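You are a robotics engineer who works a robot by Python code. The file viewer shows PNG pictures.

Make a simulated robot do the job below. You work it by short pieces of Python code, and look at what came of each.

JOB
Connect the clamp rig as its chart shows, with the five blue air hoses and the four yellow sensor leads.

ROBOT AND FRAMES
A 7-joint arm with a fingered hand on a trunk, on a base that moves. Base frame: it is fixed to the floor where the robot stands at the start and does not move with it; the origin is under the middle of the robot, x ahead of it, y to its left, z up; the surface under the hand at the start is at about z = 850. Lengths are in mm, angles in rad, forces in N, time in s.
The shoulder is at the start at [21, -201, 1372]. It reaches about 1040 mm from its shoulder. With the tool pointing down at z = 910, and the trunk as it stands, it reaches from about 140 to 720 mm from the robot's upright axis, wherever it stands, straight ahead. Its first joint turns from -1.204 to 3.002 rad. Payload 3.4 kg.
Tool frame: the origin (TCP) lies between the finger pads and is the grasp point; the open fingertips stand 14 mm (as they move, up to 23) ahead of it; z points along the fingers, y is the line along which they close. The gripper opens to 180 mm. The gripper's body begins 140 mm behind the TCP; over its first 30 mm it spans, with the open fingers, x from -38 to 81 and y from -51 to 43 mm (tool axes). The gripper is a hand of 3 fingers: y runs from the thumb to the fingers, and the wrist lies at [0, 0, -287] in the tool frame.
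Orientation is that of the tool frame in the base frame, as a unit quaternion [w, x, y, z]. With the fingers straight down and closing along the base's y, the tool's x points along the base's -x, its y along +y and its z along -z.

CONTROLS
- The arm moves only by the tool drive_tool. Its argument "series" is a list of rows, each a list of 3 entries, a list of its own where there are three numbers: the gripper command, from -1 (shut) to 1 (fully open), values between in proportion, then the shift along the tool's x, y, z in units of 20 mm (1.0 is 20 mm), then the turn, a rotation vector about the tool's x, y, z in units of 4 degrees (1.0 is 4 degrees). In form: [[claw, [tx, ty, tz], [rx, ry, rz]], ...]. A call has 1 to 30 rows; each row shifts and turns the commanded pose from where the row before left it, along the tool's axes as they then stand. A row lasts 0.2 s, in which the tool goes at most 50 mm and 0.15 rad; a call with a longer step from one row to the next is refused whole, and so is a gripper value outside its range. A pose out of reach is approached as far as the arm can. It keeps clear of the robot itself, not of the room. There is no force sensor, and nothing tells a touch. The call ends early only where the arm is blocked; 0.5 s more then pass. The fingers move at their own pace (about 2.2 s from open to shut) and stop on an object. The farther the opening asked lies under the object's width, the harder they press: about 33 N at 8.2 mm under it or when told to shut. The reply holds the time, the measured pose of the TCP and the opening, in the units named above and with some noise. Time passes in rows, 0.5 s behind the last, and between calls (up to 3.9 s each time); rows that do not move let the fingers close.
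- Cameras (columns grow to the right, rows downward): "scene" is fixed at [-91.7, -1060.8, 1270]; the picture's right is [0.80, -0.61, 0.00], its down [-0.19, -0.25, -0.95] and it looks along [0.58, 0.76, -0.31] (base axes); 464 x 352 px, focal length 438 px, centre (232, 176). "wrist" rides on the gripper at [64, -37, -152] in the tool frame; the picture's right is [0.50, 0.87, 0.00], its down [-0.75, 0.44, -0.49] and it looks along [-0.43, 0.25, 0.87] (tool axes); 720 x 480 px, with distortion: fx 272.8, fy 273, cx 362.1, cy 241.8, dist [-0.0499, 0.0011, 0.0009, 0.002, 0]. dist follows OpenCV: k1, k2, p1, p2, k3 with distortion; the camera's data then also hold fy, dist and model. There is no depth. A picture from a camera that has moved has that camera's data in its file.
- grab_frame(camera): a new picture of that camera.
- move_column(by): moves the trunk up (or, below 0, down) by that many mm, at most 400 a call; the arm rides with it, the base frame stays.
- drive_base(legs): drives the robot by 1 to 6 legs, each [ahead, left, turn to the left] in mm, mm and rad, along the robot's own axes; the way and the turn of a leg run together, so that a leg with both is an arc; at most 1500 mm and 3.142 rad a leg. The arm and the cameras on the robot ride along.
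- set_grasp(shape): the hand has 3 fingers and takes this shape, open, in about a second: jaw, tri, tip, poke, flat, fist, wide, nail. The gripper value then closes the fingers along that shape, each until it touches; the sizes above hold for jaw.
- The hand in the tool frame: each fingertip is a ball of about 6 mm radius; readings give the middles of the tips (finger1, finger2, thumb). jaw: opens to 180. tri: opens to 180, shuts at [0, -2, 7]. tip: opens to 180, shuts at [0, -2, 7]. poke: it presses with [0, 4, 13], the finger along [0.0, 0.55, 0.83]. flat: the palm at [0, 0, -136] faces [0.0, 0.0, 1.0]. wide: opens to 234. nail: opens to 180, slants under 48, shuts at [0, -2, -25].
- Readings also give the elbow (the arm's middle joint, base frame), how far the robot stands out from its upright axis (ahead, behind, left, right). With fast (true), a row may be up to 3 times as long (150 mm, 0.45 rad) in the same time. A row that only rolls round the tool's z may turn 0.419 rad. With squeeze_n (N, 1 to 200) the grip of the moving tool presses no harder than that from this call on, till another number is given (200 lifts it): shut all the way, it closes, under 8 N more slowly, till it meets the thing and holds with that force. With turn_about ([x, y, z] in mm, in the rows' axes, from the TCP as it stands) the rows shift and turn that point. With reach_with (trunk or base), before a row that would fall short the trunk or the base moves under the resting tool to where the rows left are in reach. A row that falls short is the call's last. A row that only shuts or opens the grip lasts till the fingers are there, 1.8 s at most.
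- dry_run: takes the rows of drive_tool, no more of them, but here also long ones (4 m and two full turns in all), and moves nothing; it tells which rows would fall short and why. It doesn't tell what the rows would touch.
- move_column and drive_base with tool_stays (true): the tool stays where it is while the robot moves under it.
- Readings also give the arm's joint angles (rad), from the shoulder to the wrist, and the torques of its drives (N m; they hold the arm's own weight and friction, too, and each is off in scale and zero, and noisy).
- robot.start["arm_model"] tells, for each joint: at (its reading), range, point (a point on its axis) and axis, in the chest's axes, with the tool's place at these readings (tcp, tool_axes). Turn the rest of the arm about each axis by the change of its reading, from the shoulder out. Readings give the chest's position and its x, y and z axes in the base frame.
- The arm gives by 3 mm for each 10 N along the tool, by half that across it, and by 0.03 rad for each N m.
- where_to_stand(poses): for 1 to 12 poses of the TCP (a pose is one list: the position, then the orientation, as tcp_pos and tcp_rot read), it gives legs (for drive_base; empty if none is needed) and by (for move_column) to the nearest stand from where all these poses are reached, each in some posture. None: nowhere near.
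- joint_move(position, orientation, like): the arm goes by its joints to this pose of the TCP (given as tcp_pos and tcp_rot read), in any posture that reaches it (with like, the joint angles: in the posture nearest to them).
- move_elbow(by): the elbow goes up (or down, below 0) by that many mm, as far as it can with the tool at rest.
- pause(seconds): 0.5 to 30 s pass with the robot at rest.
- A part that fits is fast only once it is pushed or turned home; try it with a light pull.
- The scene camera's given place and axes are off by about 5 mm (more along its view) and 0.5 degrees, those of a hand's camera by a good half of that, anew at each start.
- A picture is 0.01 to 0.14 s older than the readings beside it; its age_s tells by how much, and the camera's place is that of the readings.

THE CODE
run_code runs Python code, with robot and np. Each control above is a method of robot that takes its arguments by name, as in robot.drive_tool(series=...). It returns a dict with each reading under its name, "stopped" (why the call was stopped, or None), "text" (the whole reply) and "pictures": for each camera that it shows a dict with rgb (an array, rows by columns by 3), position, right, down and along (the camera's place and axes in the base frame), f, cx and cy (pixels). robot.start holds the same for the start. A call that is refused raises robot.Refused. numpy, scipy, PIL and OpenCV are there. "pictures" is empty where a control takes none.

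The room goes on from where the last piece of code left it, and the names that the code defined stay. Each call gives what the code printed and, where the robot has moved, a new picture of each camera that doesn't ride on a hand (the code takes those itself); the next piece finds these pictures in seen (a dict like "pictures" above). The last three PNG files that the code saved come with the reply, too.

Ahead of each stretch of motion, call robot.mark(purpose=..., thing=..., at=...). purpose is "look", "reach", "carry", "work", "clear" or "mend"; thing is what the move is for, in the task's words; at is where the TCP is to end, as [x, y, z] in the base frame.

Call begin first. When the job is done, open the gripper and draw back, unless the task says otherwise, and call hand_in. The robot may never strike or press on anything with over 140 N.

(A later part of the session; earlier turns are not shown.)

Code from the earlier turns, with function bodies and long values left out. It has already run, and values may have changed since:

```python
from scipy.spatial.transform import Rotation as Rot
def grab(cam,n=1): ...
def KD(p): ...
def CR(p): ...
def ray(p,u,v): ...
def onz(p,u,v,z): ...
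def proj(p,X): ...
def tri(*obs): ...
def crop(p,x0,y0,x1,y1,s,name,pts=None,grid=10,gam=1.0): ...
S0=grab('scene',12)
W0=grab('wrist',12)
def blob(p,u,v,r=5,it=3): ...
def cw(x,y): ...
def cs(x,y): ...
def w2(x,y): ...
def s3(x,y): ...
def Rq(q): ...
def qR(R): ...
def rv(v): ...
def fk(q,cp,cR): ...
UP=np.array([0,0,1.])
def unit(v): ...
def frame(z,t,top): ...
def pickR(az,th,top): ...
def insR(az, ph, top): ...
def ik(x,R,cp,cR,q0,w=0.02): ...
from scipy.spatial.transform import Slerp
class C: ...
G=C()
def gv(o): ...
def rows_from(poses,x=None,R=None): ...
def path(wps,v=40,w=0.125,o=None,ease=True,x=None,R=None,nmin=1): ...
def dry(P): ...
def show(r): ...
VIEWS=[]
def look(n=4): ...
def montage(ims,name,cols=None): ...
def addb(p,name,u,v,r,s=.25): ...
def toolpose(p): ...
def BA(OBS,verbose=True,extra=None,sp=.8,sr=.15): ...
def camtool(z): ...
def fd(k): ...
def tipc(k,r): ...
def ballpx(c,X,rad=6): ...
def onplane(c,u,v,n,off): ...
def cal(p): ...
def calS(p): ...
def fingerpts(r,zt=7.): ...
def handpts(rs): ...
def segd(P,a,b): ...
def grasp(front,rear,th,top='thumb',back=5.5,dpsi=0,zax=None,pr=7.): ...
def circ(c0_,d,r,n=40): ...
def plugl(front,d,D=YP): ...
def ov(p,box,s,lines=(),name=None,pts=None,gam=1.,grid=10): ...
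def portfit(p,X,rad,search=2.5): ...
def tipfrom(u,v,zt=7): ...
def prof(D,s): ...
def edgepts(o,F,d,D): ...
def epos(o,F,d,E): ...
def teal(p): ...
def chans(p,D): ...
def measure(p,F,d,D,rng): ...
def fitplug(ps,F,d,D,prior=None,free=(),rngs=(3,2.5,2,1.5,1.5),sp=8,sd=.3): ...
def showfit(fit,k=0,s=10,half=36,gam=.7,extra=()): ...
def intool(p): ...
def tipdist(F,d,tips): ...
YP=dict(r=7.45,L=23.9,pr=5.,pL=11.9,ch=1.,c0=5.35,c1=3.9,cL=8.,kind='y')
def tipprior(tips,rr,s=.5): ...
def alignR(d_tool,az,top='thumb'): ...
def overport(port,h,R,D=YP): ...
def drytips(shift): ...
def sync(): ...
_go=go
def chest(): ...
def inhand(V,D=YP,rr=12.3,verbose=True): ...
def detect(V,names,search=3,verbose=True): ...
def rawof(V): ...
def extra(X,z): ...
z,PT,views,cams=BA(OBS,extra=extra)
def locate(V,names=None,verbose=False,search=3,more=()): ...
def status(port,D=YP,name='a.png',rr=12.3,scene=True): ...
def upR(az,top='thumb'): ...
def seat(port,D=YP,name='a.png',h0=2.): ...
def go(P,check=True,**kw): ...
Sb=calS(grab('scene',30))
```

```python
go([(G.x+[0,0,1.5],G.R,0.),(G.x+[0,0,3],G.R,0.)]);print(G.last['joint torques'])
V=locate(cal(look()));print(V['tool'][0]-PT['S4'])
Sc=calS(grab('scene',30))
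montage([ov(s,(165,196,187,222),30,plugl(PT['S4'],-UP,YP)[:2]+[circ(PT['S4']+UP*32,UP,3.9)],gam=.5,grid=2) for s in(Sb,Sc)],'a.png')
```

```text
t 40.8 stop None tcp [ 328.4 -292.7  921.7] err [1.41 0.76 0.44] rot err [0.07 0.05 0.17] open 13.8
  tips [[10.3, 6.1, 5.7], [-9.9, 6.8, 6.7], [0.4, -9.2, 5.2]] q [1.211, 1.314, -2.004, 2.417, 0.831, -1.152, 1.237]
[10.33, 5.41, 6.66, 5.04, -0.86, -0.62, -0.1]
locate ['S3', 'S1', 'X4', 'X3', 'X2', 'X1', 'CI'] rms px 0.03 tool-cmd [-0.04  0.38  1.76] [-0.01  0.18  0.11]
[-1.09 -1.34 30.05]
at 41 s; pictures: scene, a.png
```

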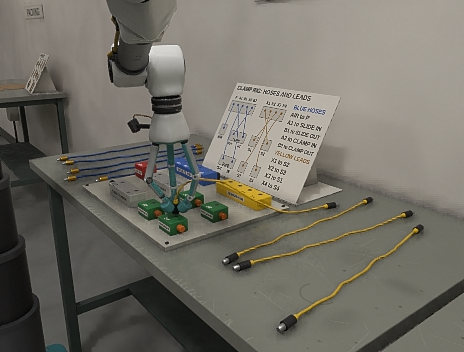

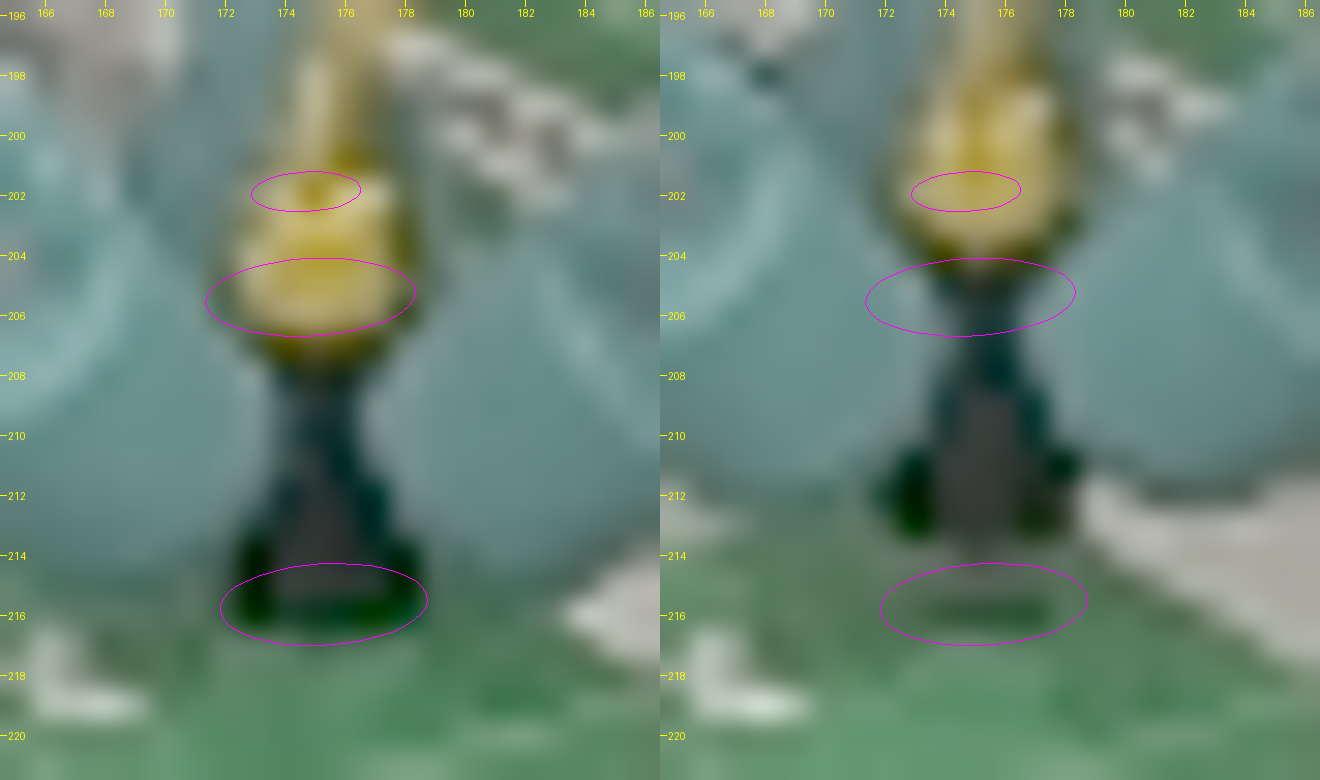

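```python
robot.mark(purpose='mend',thing='yellow sensor lead (first) into S4',at=(G.x-UP*13).tolist())
go([(G.x+[.3,.5,-h],G.R,0.) for h in(4,8,12)]);print(G.last['joint torques'])
V=locate(cal(look()));print(V['tool'][0]-PT['S4'])
Sc=calS(grab('scene',20))
montage([ov(s,(165,196,187,222),30,plugl(PT['S4'],-UP,YP)[:2]+[circ(PT['S4']+UP*32,UP,3.9)],gam=.5,grid=2) for s in(Sb,Sc)],'a.png')
```

```text
t 42.2 stop None tcp [ 328.6 -293.6  914. ] err [ 1.31 -0.64  4.74] rot err [-0.1  -0.11  0.33] open 14.5
  tips [[10.3, 6.1, 5.7], [-10.1, 5.6, 5.0], [0.4, -9.2, 5.2]] q [1.194, 1.302, -2.005, 2.4, 0.813, -1.141, 1.243]
[6.55, 4.08, 3.16, 2.41, -0.42, 0.03, -0.06]
locate ['S3', 'S1', 'X4', 'X3', 'X2', 'X1', 'CI'] rms px 0.03 tool-cmd [-0.18  0.73  6.48] [-0.14 -0.01  0.24]
[-0.93 -0.5  22.77]
at 42 s; pictures: scene, a.png
```

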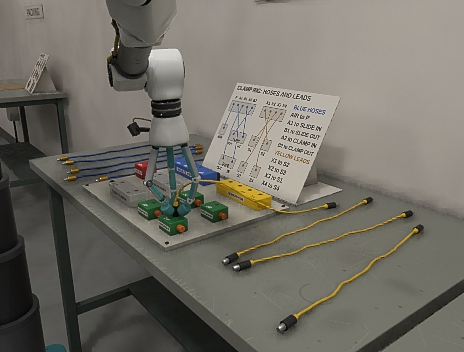

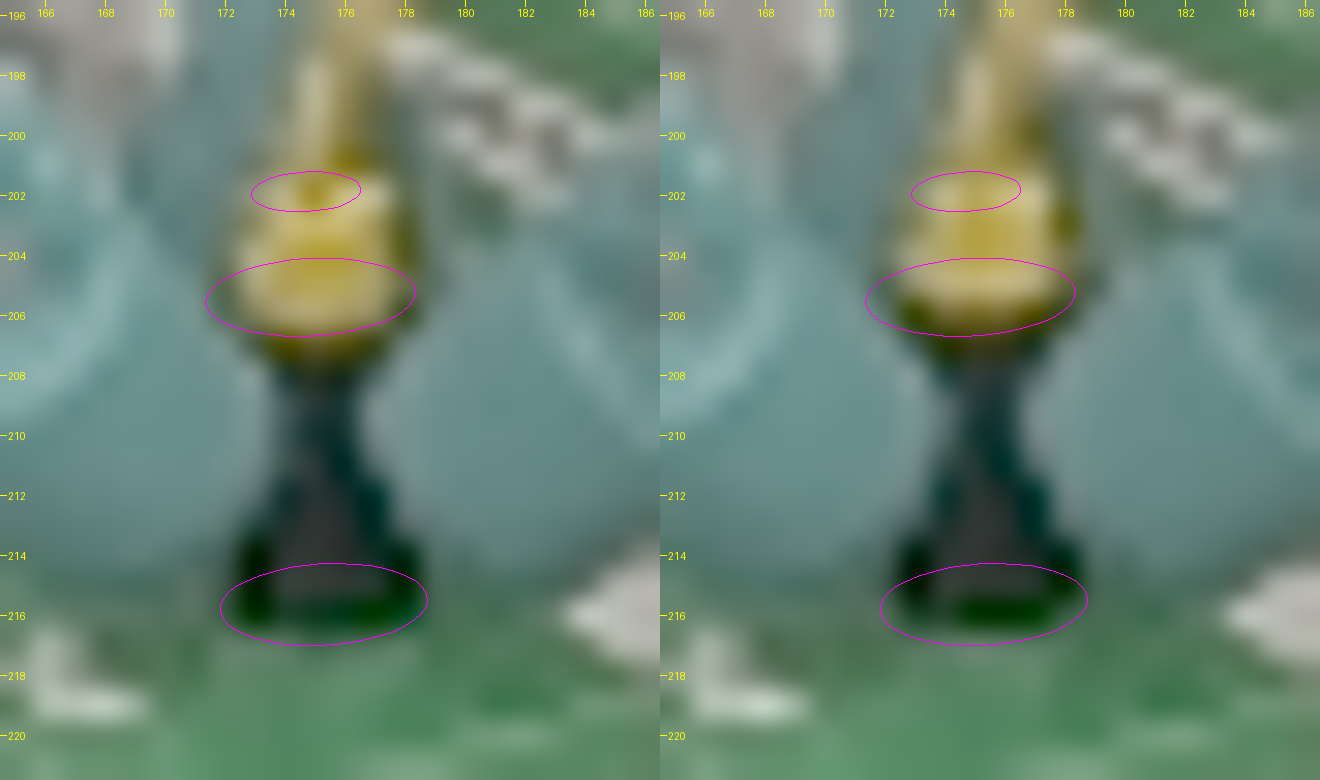

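```python
go([(G.x+[0,0,-h],G.R,0.) for h in(2,4)]);print(G.last['joint torques'])
V=locate(cal(look()));print(V['tool'][0]-PT['S4'])
Sc=calS(grab('scene',20))
montage([ov(s,(165,196,187,222),30,plugl(PT['S4'],-UP,YP)[:2]+[circ(PT['S4']+UP*32,UP,3.9)],gam=.5,grid=2) for s in(Sb,Sc)],'a.png')
crop(V,0,0,720,480,2,'b.png',grid=50)
crop(Sc,160,150,400,290,6,'c.png',grid=20)
```

```text
t 42.9 stop None tcp [ 327.6 -292.1  914. ] err [0.31 0.86 8.74] rot err [-0.09 -0.27  0.24] open 15.0
  tips [[10.3, 6.1, 5.7], [-10.1, 5.6, 5.0], [0.4, -9.2, 5.2]] q [1.19, 1.299, -2.005, 2.395, 0.812, -1.138, 1.243]
[5.31, 3.35, 2.88, 0.81, -0.25, 0.24, -0.12]
locate ['S3', 'S1', 'X4', 'X3', 'X2', 'X1', 'CI'] rms px 0.04 tool-cmd [-0.18  0.88  8.71] [-0.13 -0.1   0.25]
[-0.92 -0.35 21.  ]
at 43 s; pictures: scene, a.png, b.png, c.png
```

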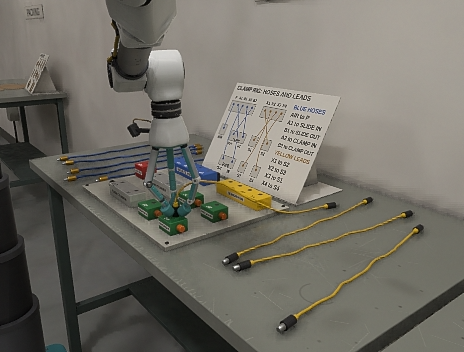

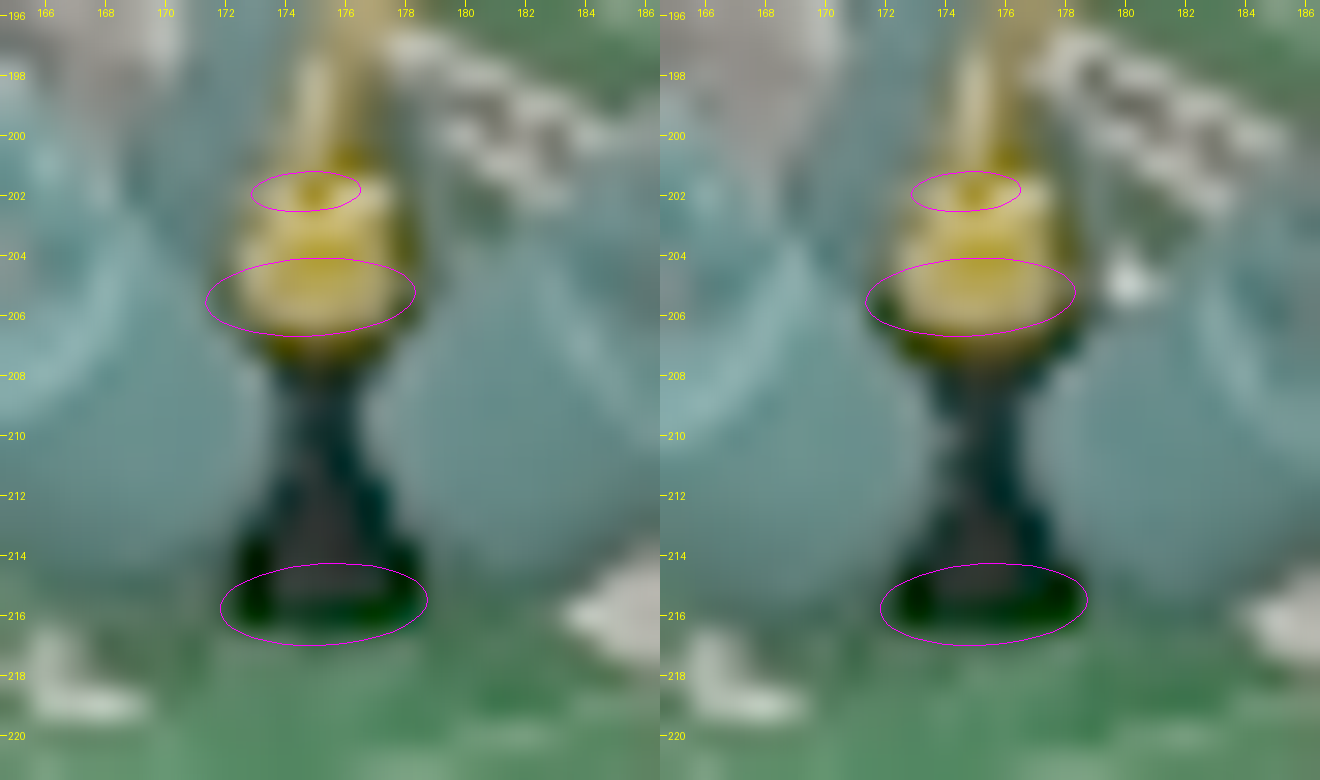

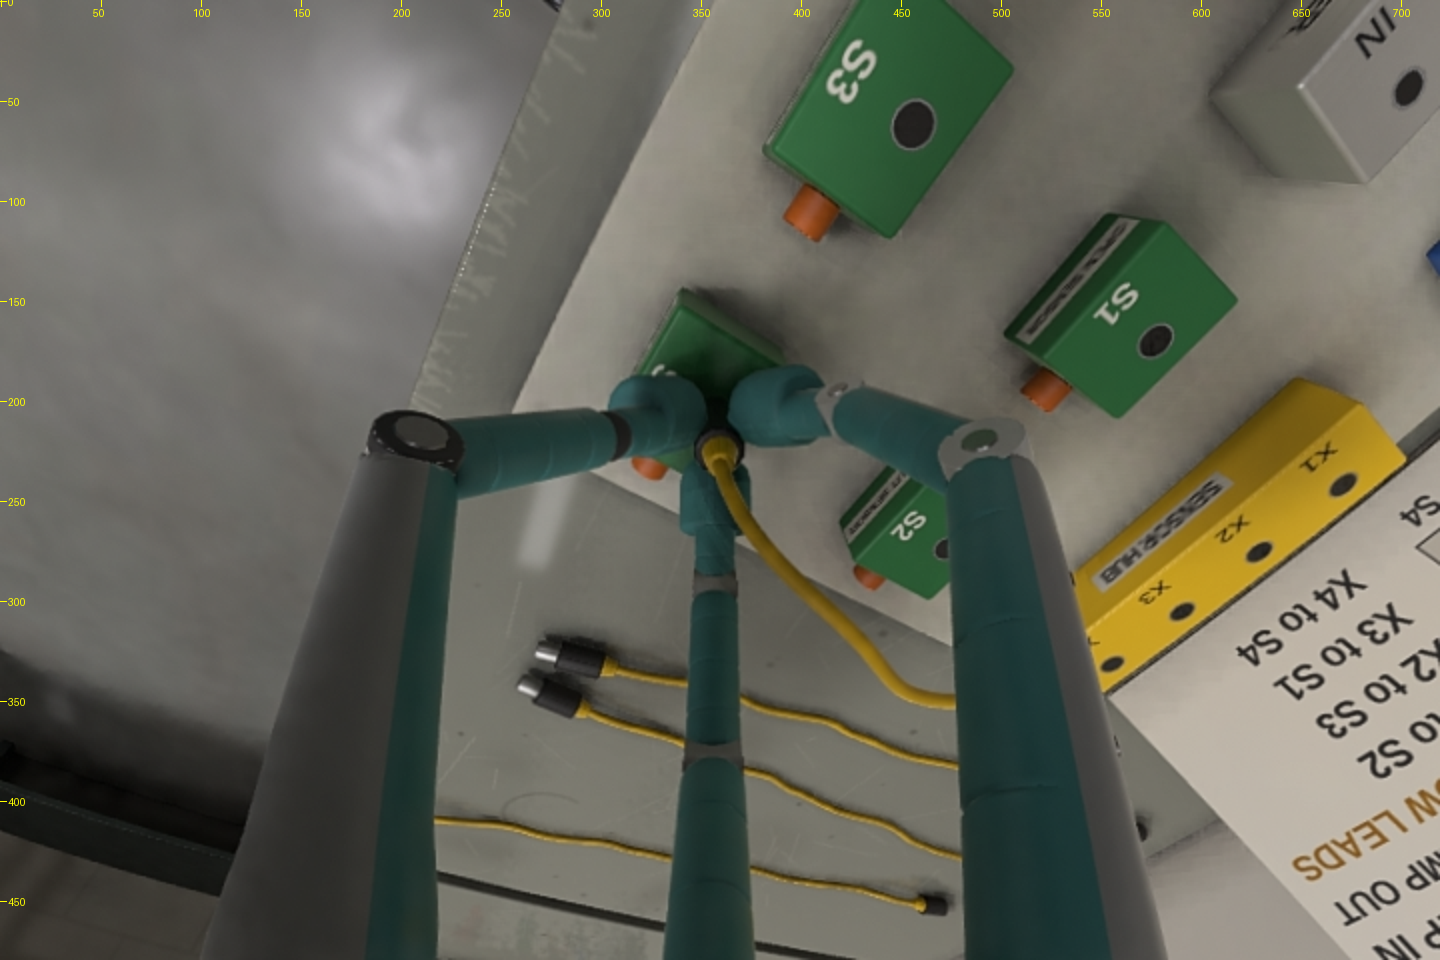

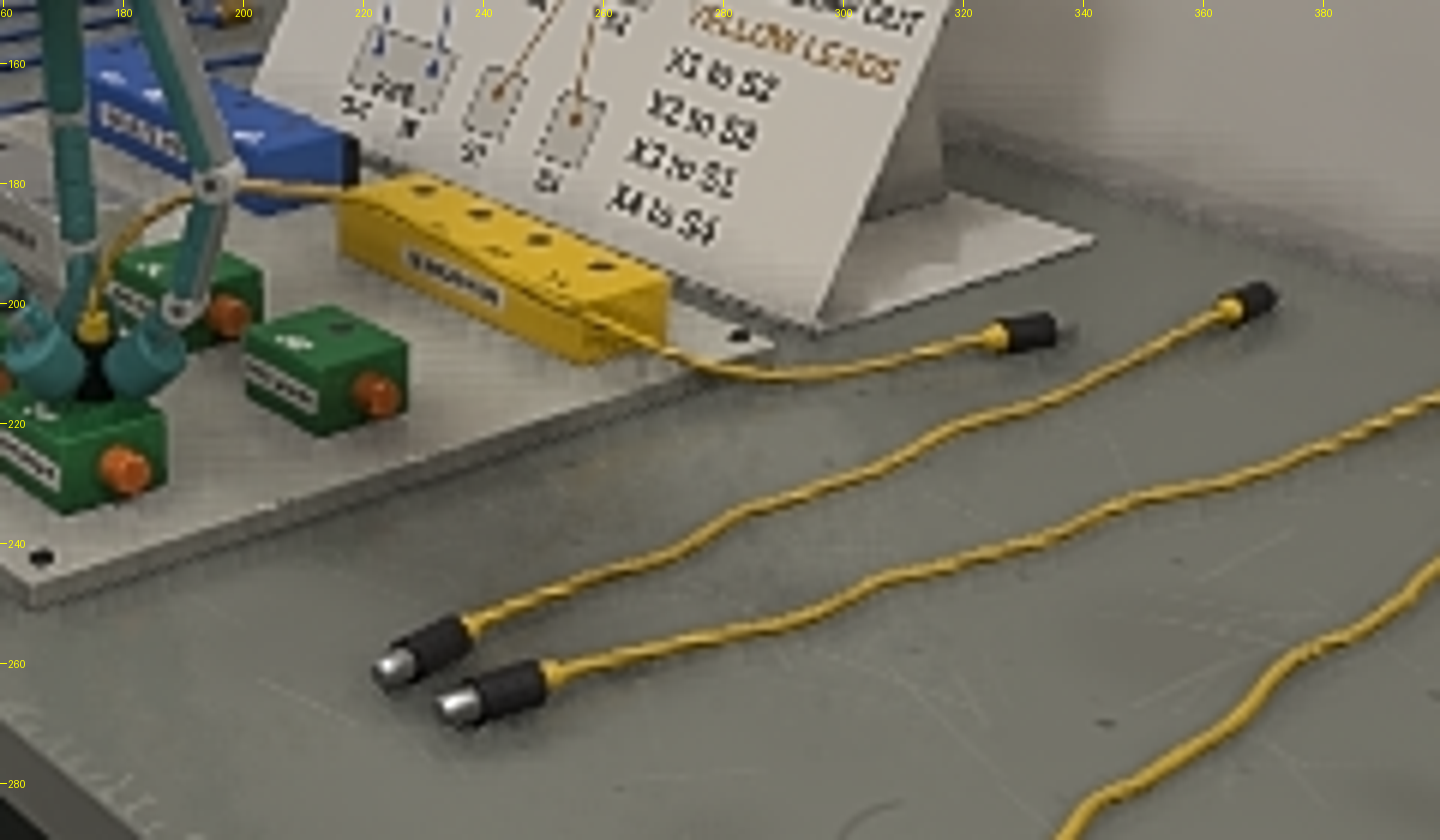

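```python
ZAX=857.7
def grasp2(F,d,th,top,at=16.,press=2.,dpsi=0,D=YP):
    """TCP pose for the slanted pinch; 'at' = distance of the pinch behind the body's front face"""
    d=unit([d[0],d[1],0]);az=np.degrees(np.arctan2(d[1],d[0]))+dpsi;R=pickR(az,th,top);rf=(D['r']+4.7)/np.cos(np.pi/6)
    pinch=np.array(F)-d*at-UP*press
    return pinch-R@(-fd(top)*rf/2+[0,0,7]),R
def lying(V,fp,rp,D=YP,z=None,sz=.3,rngs=(3,2.5,2,1.5,1.5)):
    z=ZAX if z is None else z
    F_=onz(V,*fp,z);r_=onz(V,*rp,z);d=unit(F_-r_);F_=(F_+r_)/2+d*D['L']/2
    return refit(V,F_,d,D,z,sz,rngs)
def refit(V,F_,d,D=YP,z=None,sz=.3,rngs=(4,3,2.5,2,1.5,1.5)):
    z=ZAX if z is None else z
    ft=fitplug(V if isinstance(V,list) else [V],F_,d,D,prior=lambda F,d:[(F[2]-z)/sz,d[2]/.02],rngs=rngs);print('F',ft['F'],'az %.1f'%np.degrees(np.arctan2(ft['d'][1],ft['d'][0])),'dz %.2f'%ft['d'][2],'sd',ft['sd'],'rms %.2f'%ft['rms'],ft['n']);return ft
ft=lying(Sc,(334.6,204.3),(327.2,205.4),rngs=(1.5,1.5,1));montage([showfit(ft,s=24,half=16)],'a.png')
Xg,Rg=grasp2(ft['F'],ft['d'],43,'f1');print(Xg)
def sl(R1,R2,t): return Slerp([0,1],Rot.from_matrix([R1,R2]))(t).as_matrix()
X0=G.x+UP*7.5
P=[(X0,G.R,28.),(X0,G.R,28.)]
P+=path([(X0+[0,0,70],G.R),(np.array([400,-330,1045.]),sl(G.R,Rg,.2)),(np.array([620,-400,990.]),sl(G.R,Rg,.8)),(Xg+UP*35,Rg)],v=42,w=.135,o=30,x=X0)
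print(len(P),dry(P))
def simq(P,every=2):
    cp,cR=chest();q=np.array(G.last['joint angles'])
    for i,(x,R,o) in enumerate(P):
        q,e,ea,Pp=ik(x,R,cp,cR,q,w=.3)
        if i%every==0 or i==len(P)-1:print(i,q,round(e,1),round(ea,1),Pp[3].round(),Pp[5].round())
simq(P,3)
```

```text
F [ 724.33 -396.9   857.68] az -15.5 dz -0.02 sd [0.88 0.69 0.3  0.03 0.01] rms 0.19 [88]
[ 708.59 -392.54  865.59]
18 would fall short: row 5 (row 5: joint 4 at its end (1 is at the shoulder); short by 22.0 mm and 0.052 rad; another posture of the arm reaches the last pose; with reach_with the robot looks for a place from which the rows are in reach)
fingertips at the last pose, as now bent (base frame): [[720.0, -396.0, 905.0], [706.0, -402.0, 892.0], [711.0, -385.0, 894.0]]
0 [ 1.18  1.31 -1.99  2.38  0.82 -1.12  1.22] 0.0 0.0 [ 130. -564. 1365.] [ 315. -293. 1200.]
3 [ 1.23  1.39 -1.87  2.49  0.97 -1.24  1.17] 0.8 0.1 [ 110. -572. 1384.] [ 316. -293. 1260.]
6 [ 1.07  1.5  -1.46  2.46  1.09 -1.2   1.25] 0.0 0.0 [  71. -581. 1401.] [ 342. -344. 1326.]
9 [ 1.02  1.46 -1.47  2.27  0.89 -0.99  1.54] 0.0 0.0 [  82. -578. 1391.] [ 376. -380. 1296.]
12 [ 0.91  1.32 -1.45  2.03  0.57 -0.84  1.98] 0.0 0.0 [ 119. -564. 1352.] [ 419. -387. 1241.]
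15 [ 0.76  1.07 -1.36  1.71  0.26 -0.81  2.38] 0.0 0.0 [ 171. -521. 1277.] [ 475. -359. 1159.]
17 [ 0.68  0.88 -1.28  1.45  0.09 -0.77  2.54] 0.0 0.0 [ 195. -476. 1222.] [ 506. -336. 1096.]
at 43 s; pictures: scene, a.png
```

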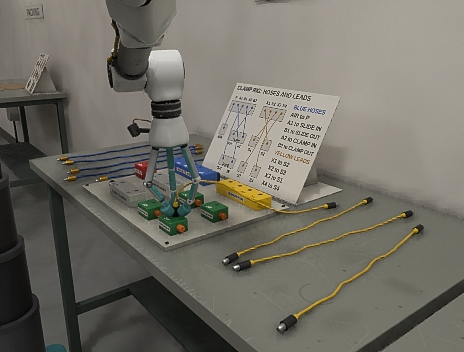

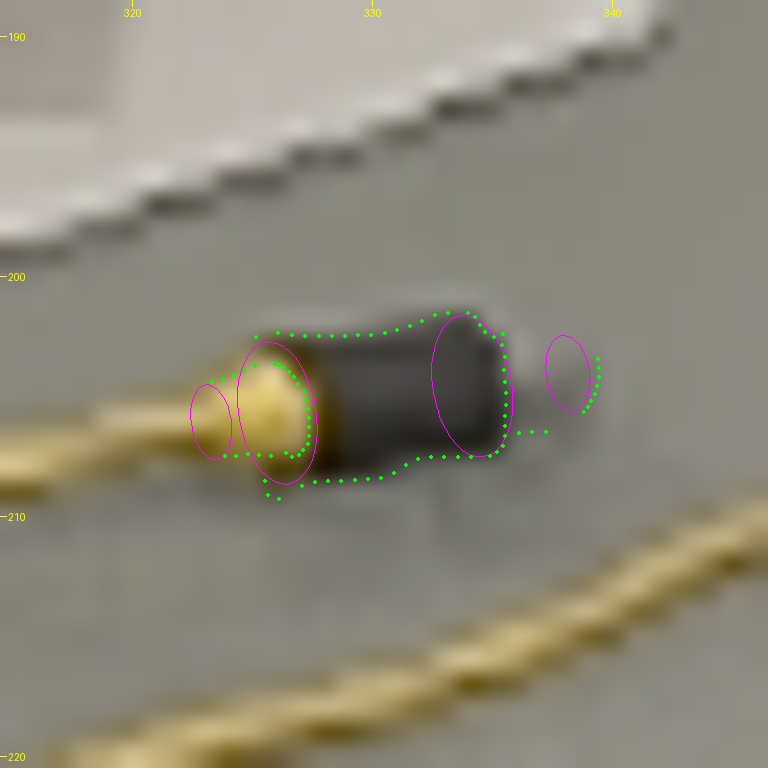

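```python
def lean(R,az,deg):
    h=np.array([np.cos(np.radians(az)),np.sin(np.radians(az)),0]);return rv(np.cross(UP,h)*np.radians(deg))@R
P=[(X0,G.R,28.),(X0,G.R,28.)]
Ra=lean(G.R,310,14)
P+=path([(X0+[0,0,62],Ra),(np.array([380,-345,1010.]),sl(Ra,Rg,.15)),(np.array([620,-410,975.]),sl(Ra,Rg,.8)),(Xg+UP*35,Rg)],v=42,w=.135,o=30,x=X0)
print(len(P),dry(P))
robot.mark(purpose='clear',thing='yellow sensor lead (first) in S4',at=P[4][0].tolist())
go(P[:5],squeeze_n=4)
robot.mark(purpose='reach',thing='yellow sensor lead (first), second plug',at=Xg.tolist())
go(P[5:])
V=locate(cal(look()));ft=refit(V,ft['F'],ft['d'],rngs=(6,5,4,3,2,1.5,1.5));showfit(ft,s=8,half=50).save('a.png');crop(V,0,0,720,480,2,'b.png',grid=50)
```

```text
18 every row is in reach
fingertips at the last pose, as now bent (base frame): [[720.0, -396.0, 905.0], [706.0, -402.0, 892.0], [711.0, -385.0, 894.0]]
t 44.5 stop None tcp [ 336.5 -302.7  991.5] err [ 2.1  -1.15  3.08] rot err [-0.13  0.02  0.16] open 29.5
  tips [[18.0, 10.6, 7.0], [-17.9, 11.2, 7.3], [0.1, -20.6, 7.2]] q [1.36, 1.452, -1.834, 2.389, 1.372, -1.155, 0.942]
t 47.7 stop None tcp [ 710.1 -394.5  899.5] err [ 1.51 -1.96 -1.09] rot err [-0.02  0.16  0.34] open 29.1
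  tips [[18.0, 10.6, 7.0], [-19.0, 11.0, 8.4], [0.1, -20.6, 7.2]] q [0.862, 0.913, -1.583, 1.457, 0.073, -0.742, 2.742]
locate [] rms px 0.00 tool-cmd [-0.4  -1.47  0.31] [0.02 0.09 0.34]
F [ 725.72 -396.98  857.67] az -14.7 dz -0.01 sd [0.23 0.23 0.29 0.01 0.01] rms 0.10 [53]
at 48 s; pictures: scene, a.png, b.png
```

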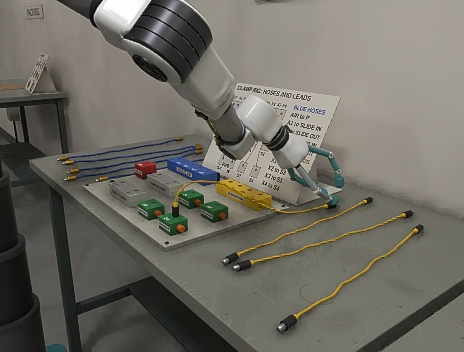

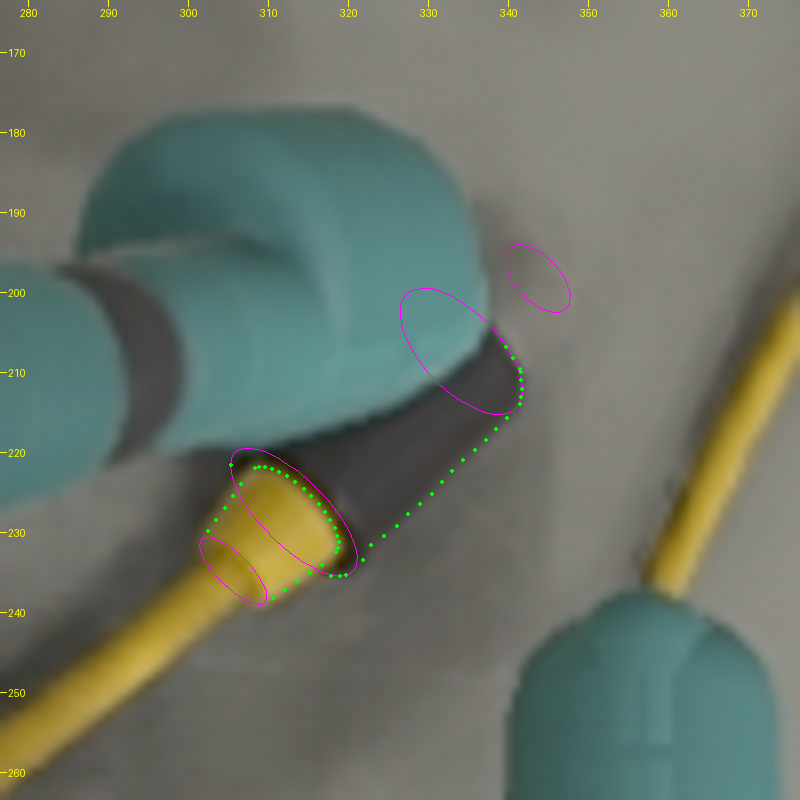

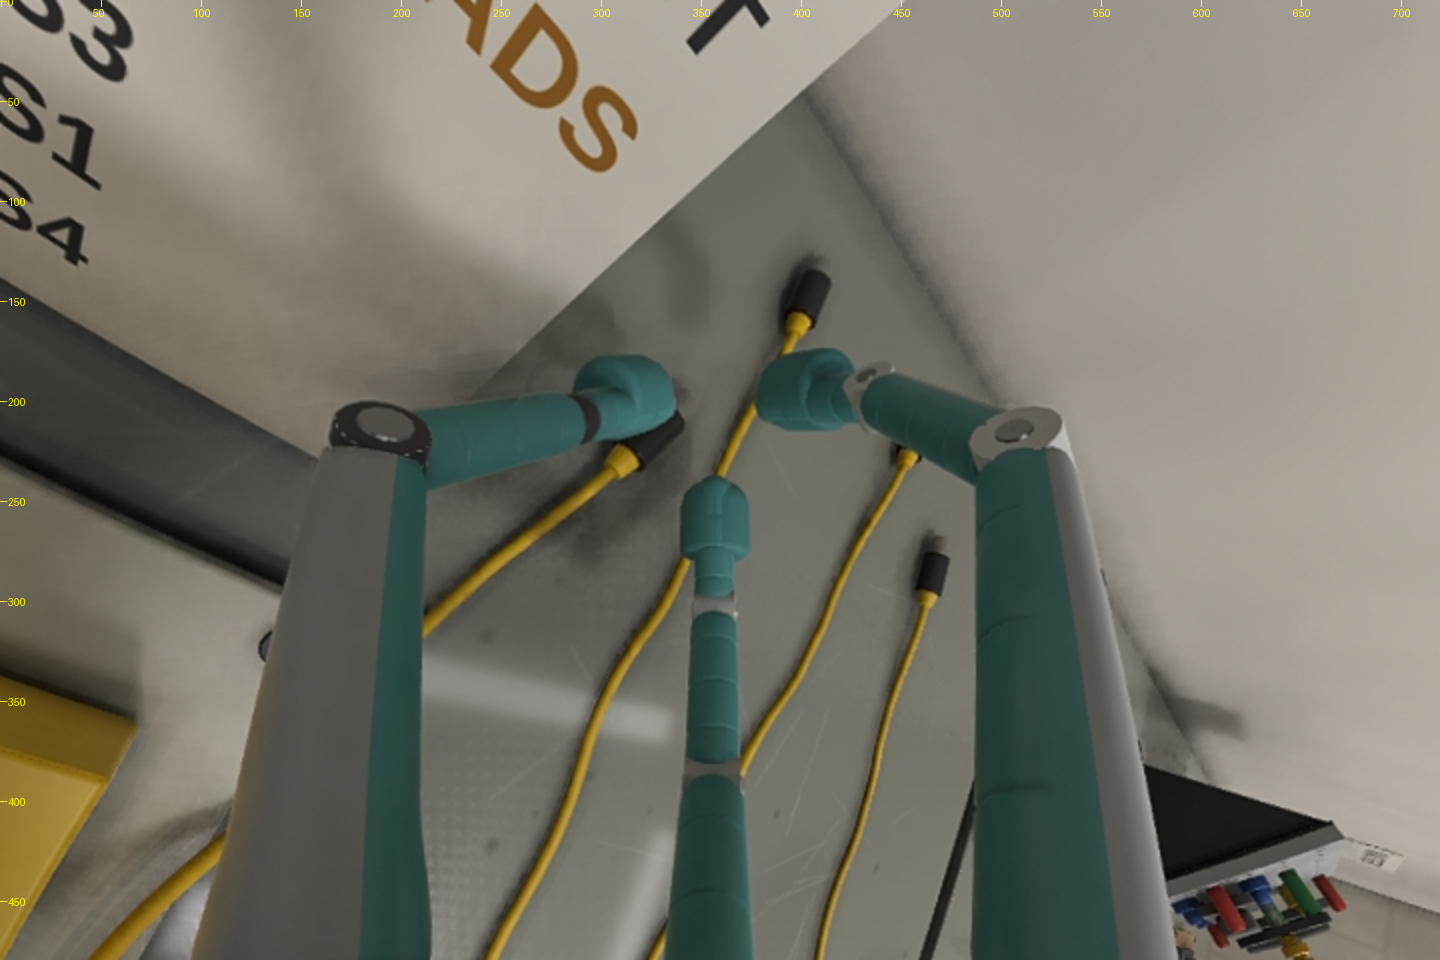

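```python
def pinch(ft,V,th,top,D=YP,at=16.,press=2.,dpsi=0,o=None,off=None,sq=4):
    off=V['tool'][0]-G.x if off is None else off
    Xg,Rg=grasp2(ft['F'],ft['d'],th,top,at,press,dpsi,D);Xg=Xg-off
    o=G.o if o is None else o
    P=path([(Xg+UP*10,Rg),(Xg,Rg)],v=13,o=o)
    go(P+[(Xg,Rg,o),(Xg,Rg,0.)],squeeze_n=sq);G.top=top
    x=Xg+off+UP*press*.3;G.F=(ft['F']-x)@Rg;G.d=unit(ft['d'])@Rg
    return cal(look())
def swing(F,d,top,deg,at=16):
    """guess of the plug pose after it has swung about the pinch towards the finger axis"""
    p=F-d*at;ax=unit(np.cross(d,[0,0,1.]));d2=rv(ax*np.radians(deg))@d;return p+d2*at,d2
def inhand(V,D=YP,rr=12.2,verbose=True,tries=(0,)):
    best=None
    for a in tries:
        F,d=swing(G.F,G.d,G.top,a) if a else (G.F,G.d)
        ft=fitplug([intool(V)],F,d,D,prior=tipprior(V['tips'],rr));sc=ft['n'][0]/(1+(ft['rms']/.3)**2)
        if best is None or sc>best[0]:best=(sc,ft)
    ft=best[1]
    if verbose:print('F',ft['F'],'d',ft['d'],'tilt',np.degrees(np.arccos(ft['d'][2])).round(1),'sd',ft['sd'],'rms',round(ft['rms'],2),ft['n'],*tipdist(ft['F'],ft['d'],V['tips'])[:2])
    return ft
Vp=pinch(ft,V,43,'f1');f0=inhand(Vp);G.F,G.d=f0['F'],f0['d']
robot.mark(purpose='carry',thing='yellow sensor lead (first) to X4',at=(PT['X4']+UP*30).tolist())
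go([(G.x+[-h*.3,0,h],G.R,0.) for h in(4,11,20,30,38)])
V=cal(look());f1=inhand(V,tries=(0,7,14));montage([showfit(f0,s=9,half=40),showfit(f1,s=9,half=40)],'a.png')
```

```text
t 49.9 stop None tcp [ 711.  -389.6  867.9] err [0.68 1.76 2.64] rot err [ 0.32 -0.04  0.41] open 15.1
  tips [[9.9, 5.6, 7.6], [-12.8, 9.2, 8.1], [0.5, -13.7, 7.8]] q [0.724, 0.841, -1.424, 1.344, 0.016, -0.684, 2.681]
F [ 4.06  3.26 19.38] d [0.56 0.35 0.75] tilt 41.4 sd [0.51 0.29 0.67 0.02 0.03] rms 0.24 [40] [ -4.73 -15.89 -16.58] [12.49 13.93 12.64]
t 51.8 stop None tcp [ 699.9 -391.2  903.3] err [0.98 0.16 0.04] rot err [0.06 0.09 0.04] open 16.1
  tips [[7.3, 4.2, 6.0], [-12.3, 7.1, 6.7], [0.5, -13.7, 7.8]] q [0.738, 0.918, -1.41, 1.496, 0.063, -0.766, 2.637]
F [ 2.59  1.78 21.08] d [0.49 0.3  0.82] tilt 34.9 sd [0.41 0.21 0.91 0.01 0.01] rms 0.16 [37] [ -9.35 -17.43 -16.57] [12.96 12.37 12.07]
at 52 s; pictures: scene, a.png
```

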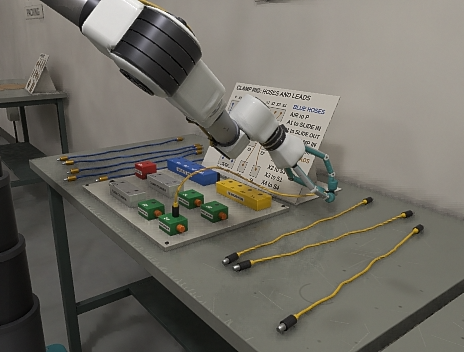

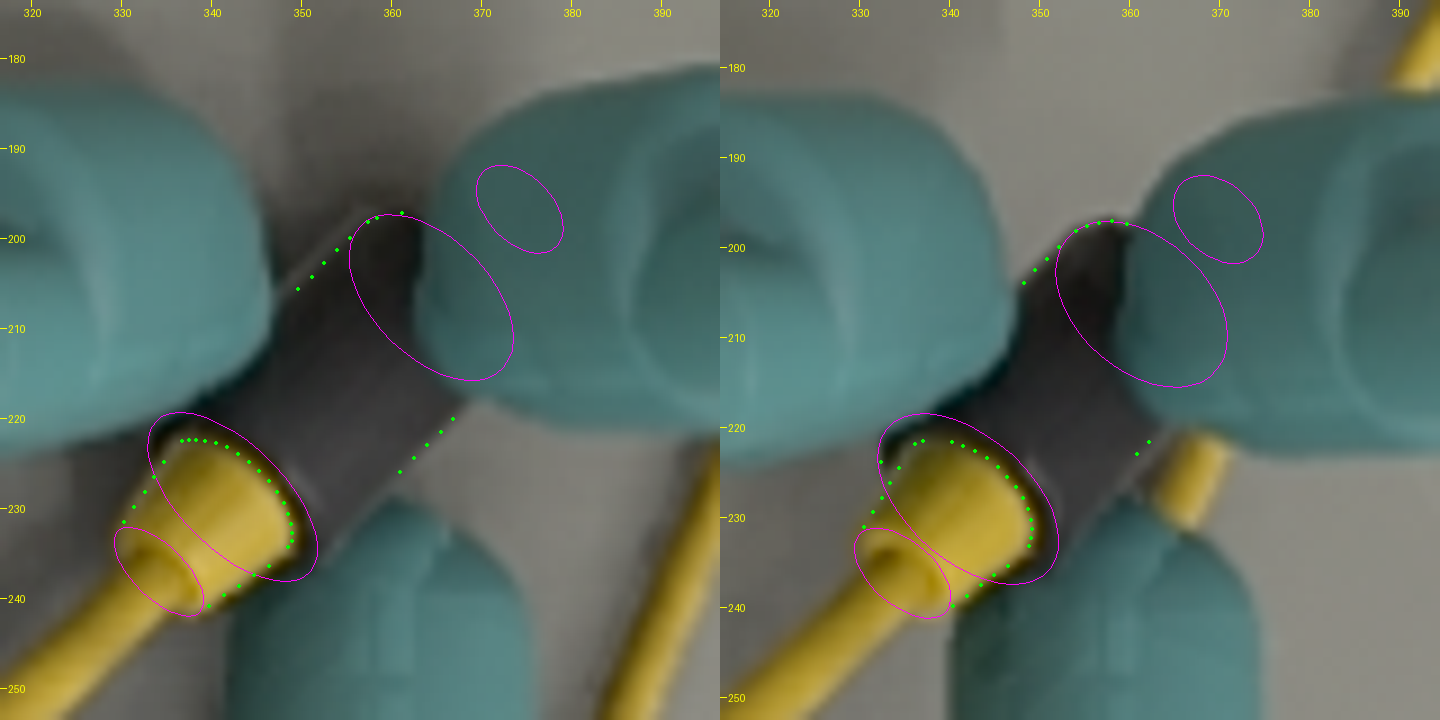

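```python
c0=[c for c,v in zip(cams,views) if v is W0][0];S0c=calS(S0)
CH={k:tri((c0,*w2(*a)),(S0c,*s3(*b)))[0] for k,a,b in[('br',(679,609),(888,612)),('tr',(588,931),(1022,290)),('foot',(616,705),(1027,568))]}
CH['bl']=onz(c0,*w2(966,716),CH['br'][2]);print(CH)
ex=unit(PT['S2']-PT['S4']);ex[2]=0;ey=np.cross(UP,ex)
def boxd(P,c,h):
    q=np.abs((P-c)@np.array([ex,ey,UP]).T)-h;return np.linalg.norm(np.maximum(q,0),axis=1)+np.minimum(q.max(1),0)
def clear(x,R,rs=14.):
    H=handpts(rs);Pw=H[:,:3]@R.T+x;r=H[:,3].copy();r[r>40]=58
    a=CH['bl']-CH['br'];b=CH['tr']-CH['br'];A=np.array([a,b]).T;t=np.clip(np.linalg.lstsq(A,(Pw-CH['br']).T,rcond=None)[0],0,1)
    dch=(np.linalg.norm(Pw-CH['br']-(A@t).T,axis=1)-r).min()
    dr=boxd(Pw,np.array([440,-135,873.]),np.array([175,225,24]))-r
    return dch,dr.min(),(Pw[:,2]-r).min()-850.5
def chk(P,rs=14.):
    c=np.array([clear(x,R,rs) for x,R,o in P]);print('rows',len(P),'min clearance chart/rig/table',c.min(0),c.argmin(0));t=dry(P);print(t.split('\n')[0]);return t.startswith('every')
def alignP(d_tool,az,pitch,top):
    """held plug pointing to azimuth az, pitched down by pitch; top finger above it"""
    t=fd(top);t=unit(t-(t@d_tool)*d_tool);A=np.array([t,np.cross(d_tool,t),d_tool]).T
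    h=np.array([np.cos(np.radians(az)),np.sin(np.radians(az)),0]);p=np.radians(pitch);d=h*np.cos(p)-UP*np.sin(p);tt=h*np.sin(p)+UP*np.cos(p)
    return np.array([tt,np.cross(d,tt),d]).T@A.T
G.F,G.d=f1['F'],f1['d']
Ri=alignR(G.d,95,'f1');Xi=overport(PT['X4'],12,Ri)
P=path([(np.array([630,-440,945.]),alignP(G.d,50,30,'f1')),(np.array([570,-380,955.]),alignP(G.d,90,65,'f1')),(Xi,Ri)],v=28,w=.125,o=0.)
chk(P);simq(P,4)
```

```text
{'br': array([ 650.13, -335.03,  858.68]), 'tr': array([ 802.09, -325.74, 1115.84]), 'foot': array([ 837.81, -327.71,  856.16]), 'bl': array([629.41,  79.12, 858.68])}
rows 22 min clearance chart/rig/table [15.83 18.82 39.27] [ 0 21  0]
every row is in reach
0 [ 0.74  0.95 -1.41  1.5   0.1  -0.69  2.57] 0.0 0.0 [ 194. -495. 1254.] [ 494. -354. 1106.]
4 [ 1.09  1.13 -1.75  1.55  0.83 -0.38  1.7 ] 0.0 0.0 [ 190. -535. 1341.] [ 499. -464. 1157.]
8 [ 1.21  1.11 -1.64  1.38  1.77 -0.72  0.44] 0.0 0.0 [ 209. -530. 1361.] [ 539. -527. 1196.]
12 [ 1.29  1.05 -1.68  1.41  1.63 -1.02  0.24] 0.0 0.0 [ 232. -517. 1370.] [ 571. -484. 1230.]
16 [ 1.35  0.96 -1.79  1.62  1.34 -1.26  0.28] 0.0 0.0 [ 261. -497. 1374.] [ 576. -361. 1240.]
20 [ 1.33  0.63 -1.94  1.66  1.06 -1.59  0.6 ] 0.0 0.0 [ 338. -402. 1343.] [ 558. -153. 1185.]
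21 [ 1.32  0.56 -1.96  1.64  1.05 -1.63  0.64] 0.0 0.0 [ 349. -380. 1336.] [ 555. -124. 1172.]
at 52 s; pictures: scene
```

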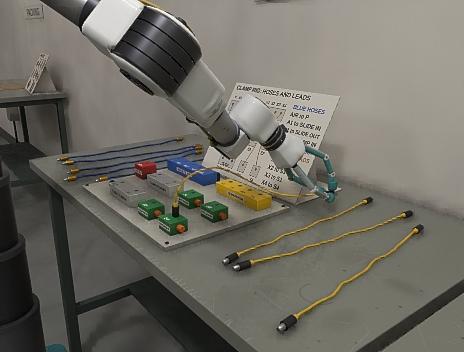

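```python
go(P)
def status(port,D=YP,name='a.png',rr=12.2,tries=(0,),full=None):
    V=locate(cal(look()));ft=inhand(V,D,rr,tries=tries);x,R=V['tool'];pin=x+R@(ft['F']+ft['d']*D['pL']);print('pin-port',pin-PT[port],'dir',R@ft['d'])
    ims=[showfit(ft,s=8,half=45,extra=[(circ(PT[port],UP,D['pr']+.4)-x)@R])]
    S=calS(grab('scene',8));u=proj(S,PT[port])[0];ims.append(ov(S,(u[0]-18,u[1]-26,u[0]+18,u[1]+10),20,plugl(x+R@ft['F'],R@ft['d'],D),gam=.6,grid=5))
    montage(ims,name);G.V,G.ft,G.pin,G.S=V,ft,pin,S;G.F,G.d=ft['F'],ft['d']
    if full:crop(V,0,0,720,480,2,full,grid=50)
    return V,ft,pin
status('X4',tries=(0,-6,6),full='b.png');
```

```text
t 56.9 stop None tcp [ 564.4 -287.   934.6] err [ 1.31  0.62 -1.37] rot err [ 0.    0.13 -0.08] open 14.1
  tips [[6.9, 3.0, 5.4], [-12.1, 6.3, 7.7], [0.5, -13.7, 7.8]] q [1.466, 0.503, -2.168, 1.651, 1.178, -1.515, 0.709]
locate ['X3', 'X2', 'X1'] rms px 0.04 tool-cmd [ 0.93  0.08 -0.52] [ 0.15  0.2  -0.08]
F [ 2.67  1.08 20.96] d [0.48 0.26 0.84] tilt 33.3 sd [0.31 0.17 0.6  0.02 0.01] rms 0.2 [42] [-10.46 -16.82 -15.93] [12.42 11.76 11.93]
pin-port [-0.16 -0.4  11.73] dir [-0.03 -0.03 -1.  ]
at 58 s; pictures: scene, a.png, b.png
```

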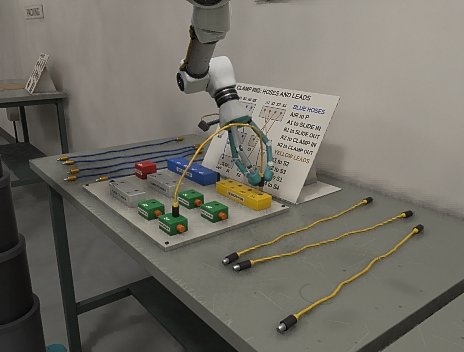

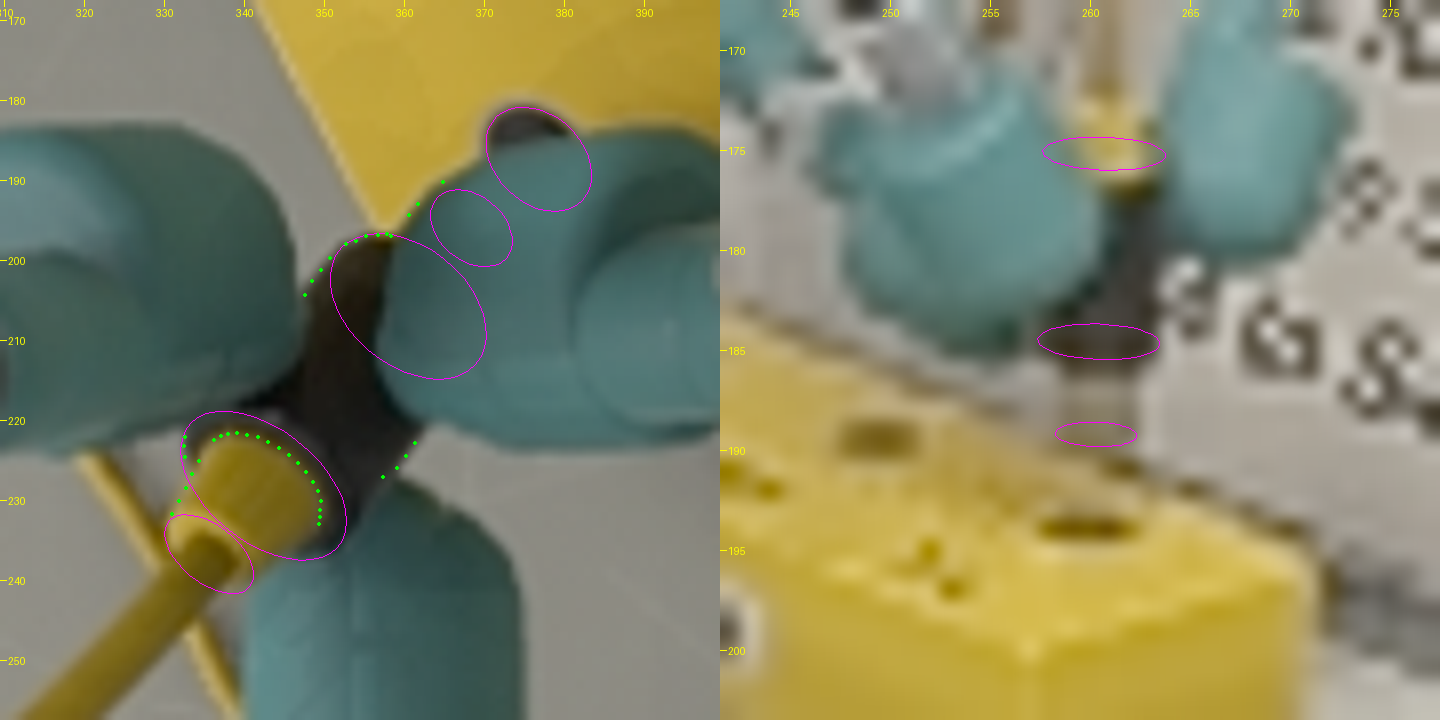

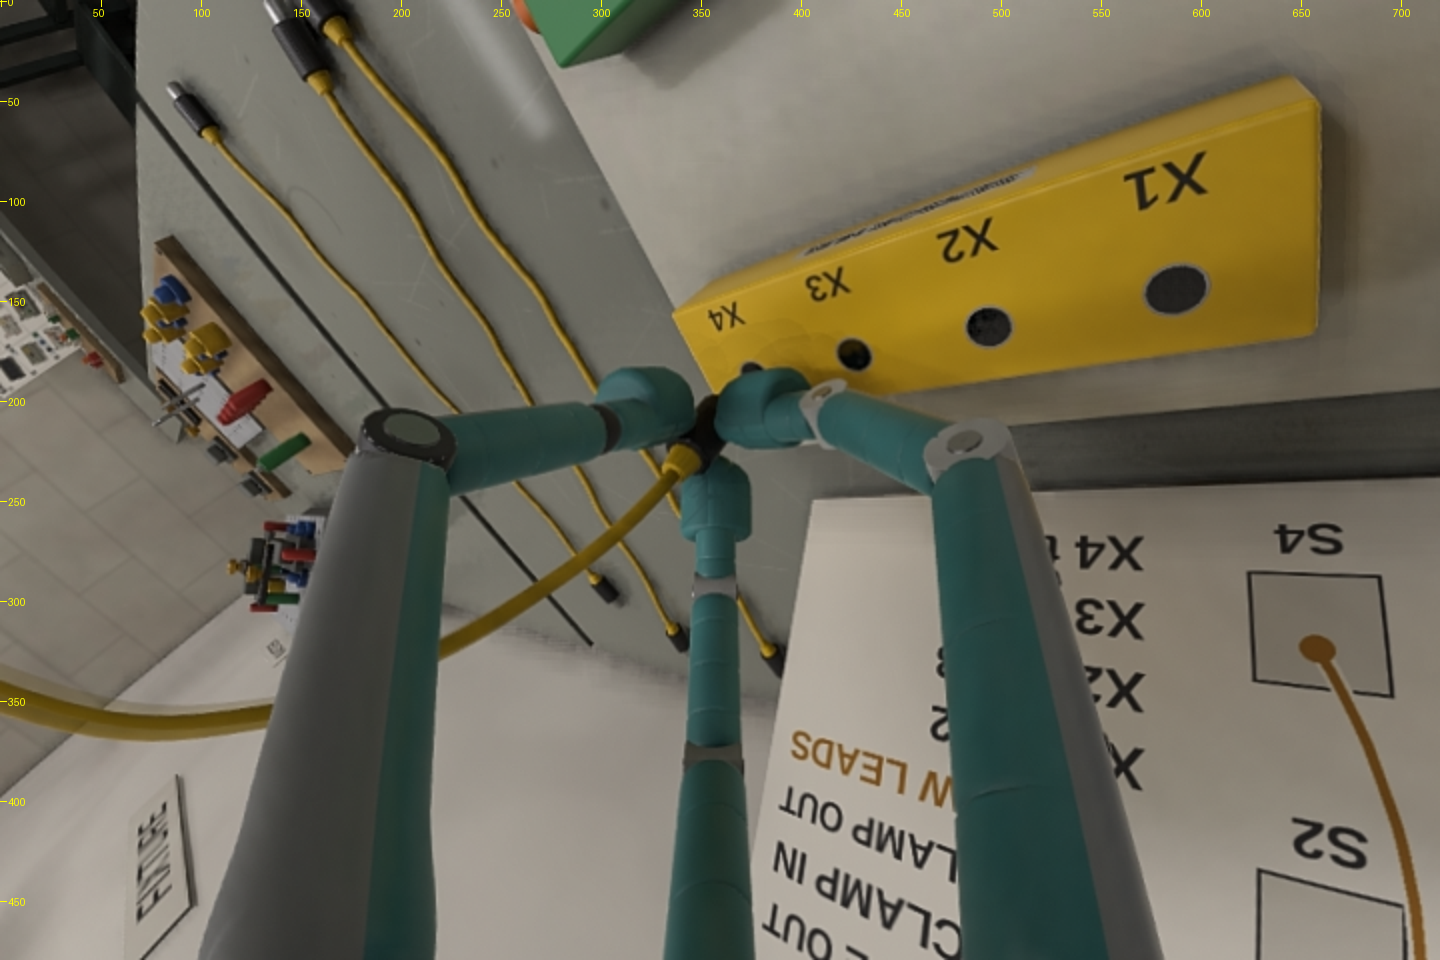

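```python
robot.mark(purpose='mend',thing='yellow sensor lead (first), second plug back on the table so its arch does not block S1-S3',at=[708,-393,868])
Rd=alignP(G.d,-14,6,'f1');pc=G.F-G.d*17
Xd=np.array([706,-392,ZAX+2.5])-Rd@pc
P=path([(np.array([575,-360,965.]),alignP(G.d,75,65,'f1')),(np.array([640,-420,945.]),alignP(G.d,25,25,'f1')),(Xd+[-8,0,28],Rd),(Xd,Rd)],v=32,w=.135,o=0.)
if chk(P):
    go(P+[(Xd,Rd,0.),(Xd,Rd,30.)])
    V=cal(look());ft=refit(V,np.array([722.5,-396,ZAX]),unit([.97,-.24,0]),rngs=(6,5,4,3,2,1.5));showfit(ft,s=8,half=50).save('a.png');Y1F=ft
```

```text
rows 20 min clearance chart/rig/table [-5.3   9.2   2.62] [19 19 19]
every row is in reach
t 63.4 stop None tcp [ 705.6 -391.2  869.6] err [0.71 0.61 0.11] rot err [ 0.1  -0.06 -0.01] open 29.9
  tips [[14.9, 8.0, 5.4], [-15.2, 7.7, 5.9], [-0.3, -20.2, 5.1]] q [0.588, 0.82, -1.253, 1.349, -0.138, -0.7, 2.677]
F [ 722.17 -396.31  857.41] az -14.2 dz -0.01 sd [0.38 0.33 0.46 0.   0.01] rms 0.16 [74]
at 64 s; pictures: scene, a.png
```

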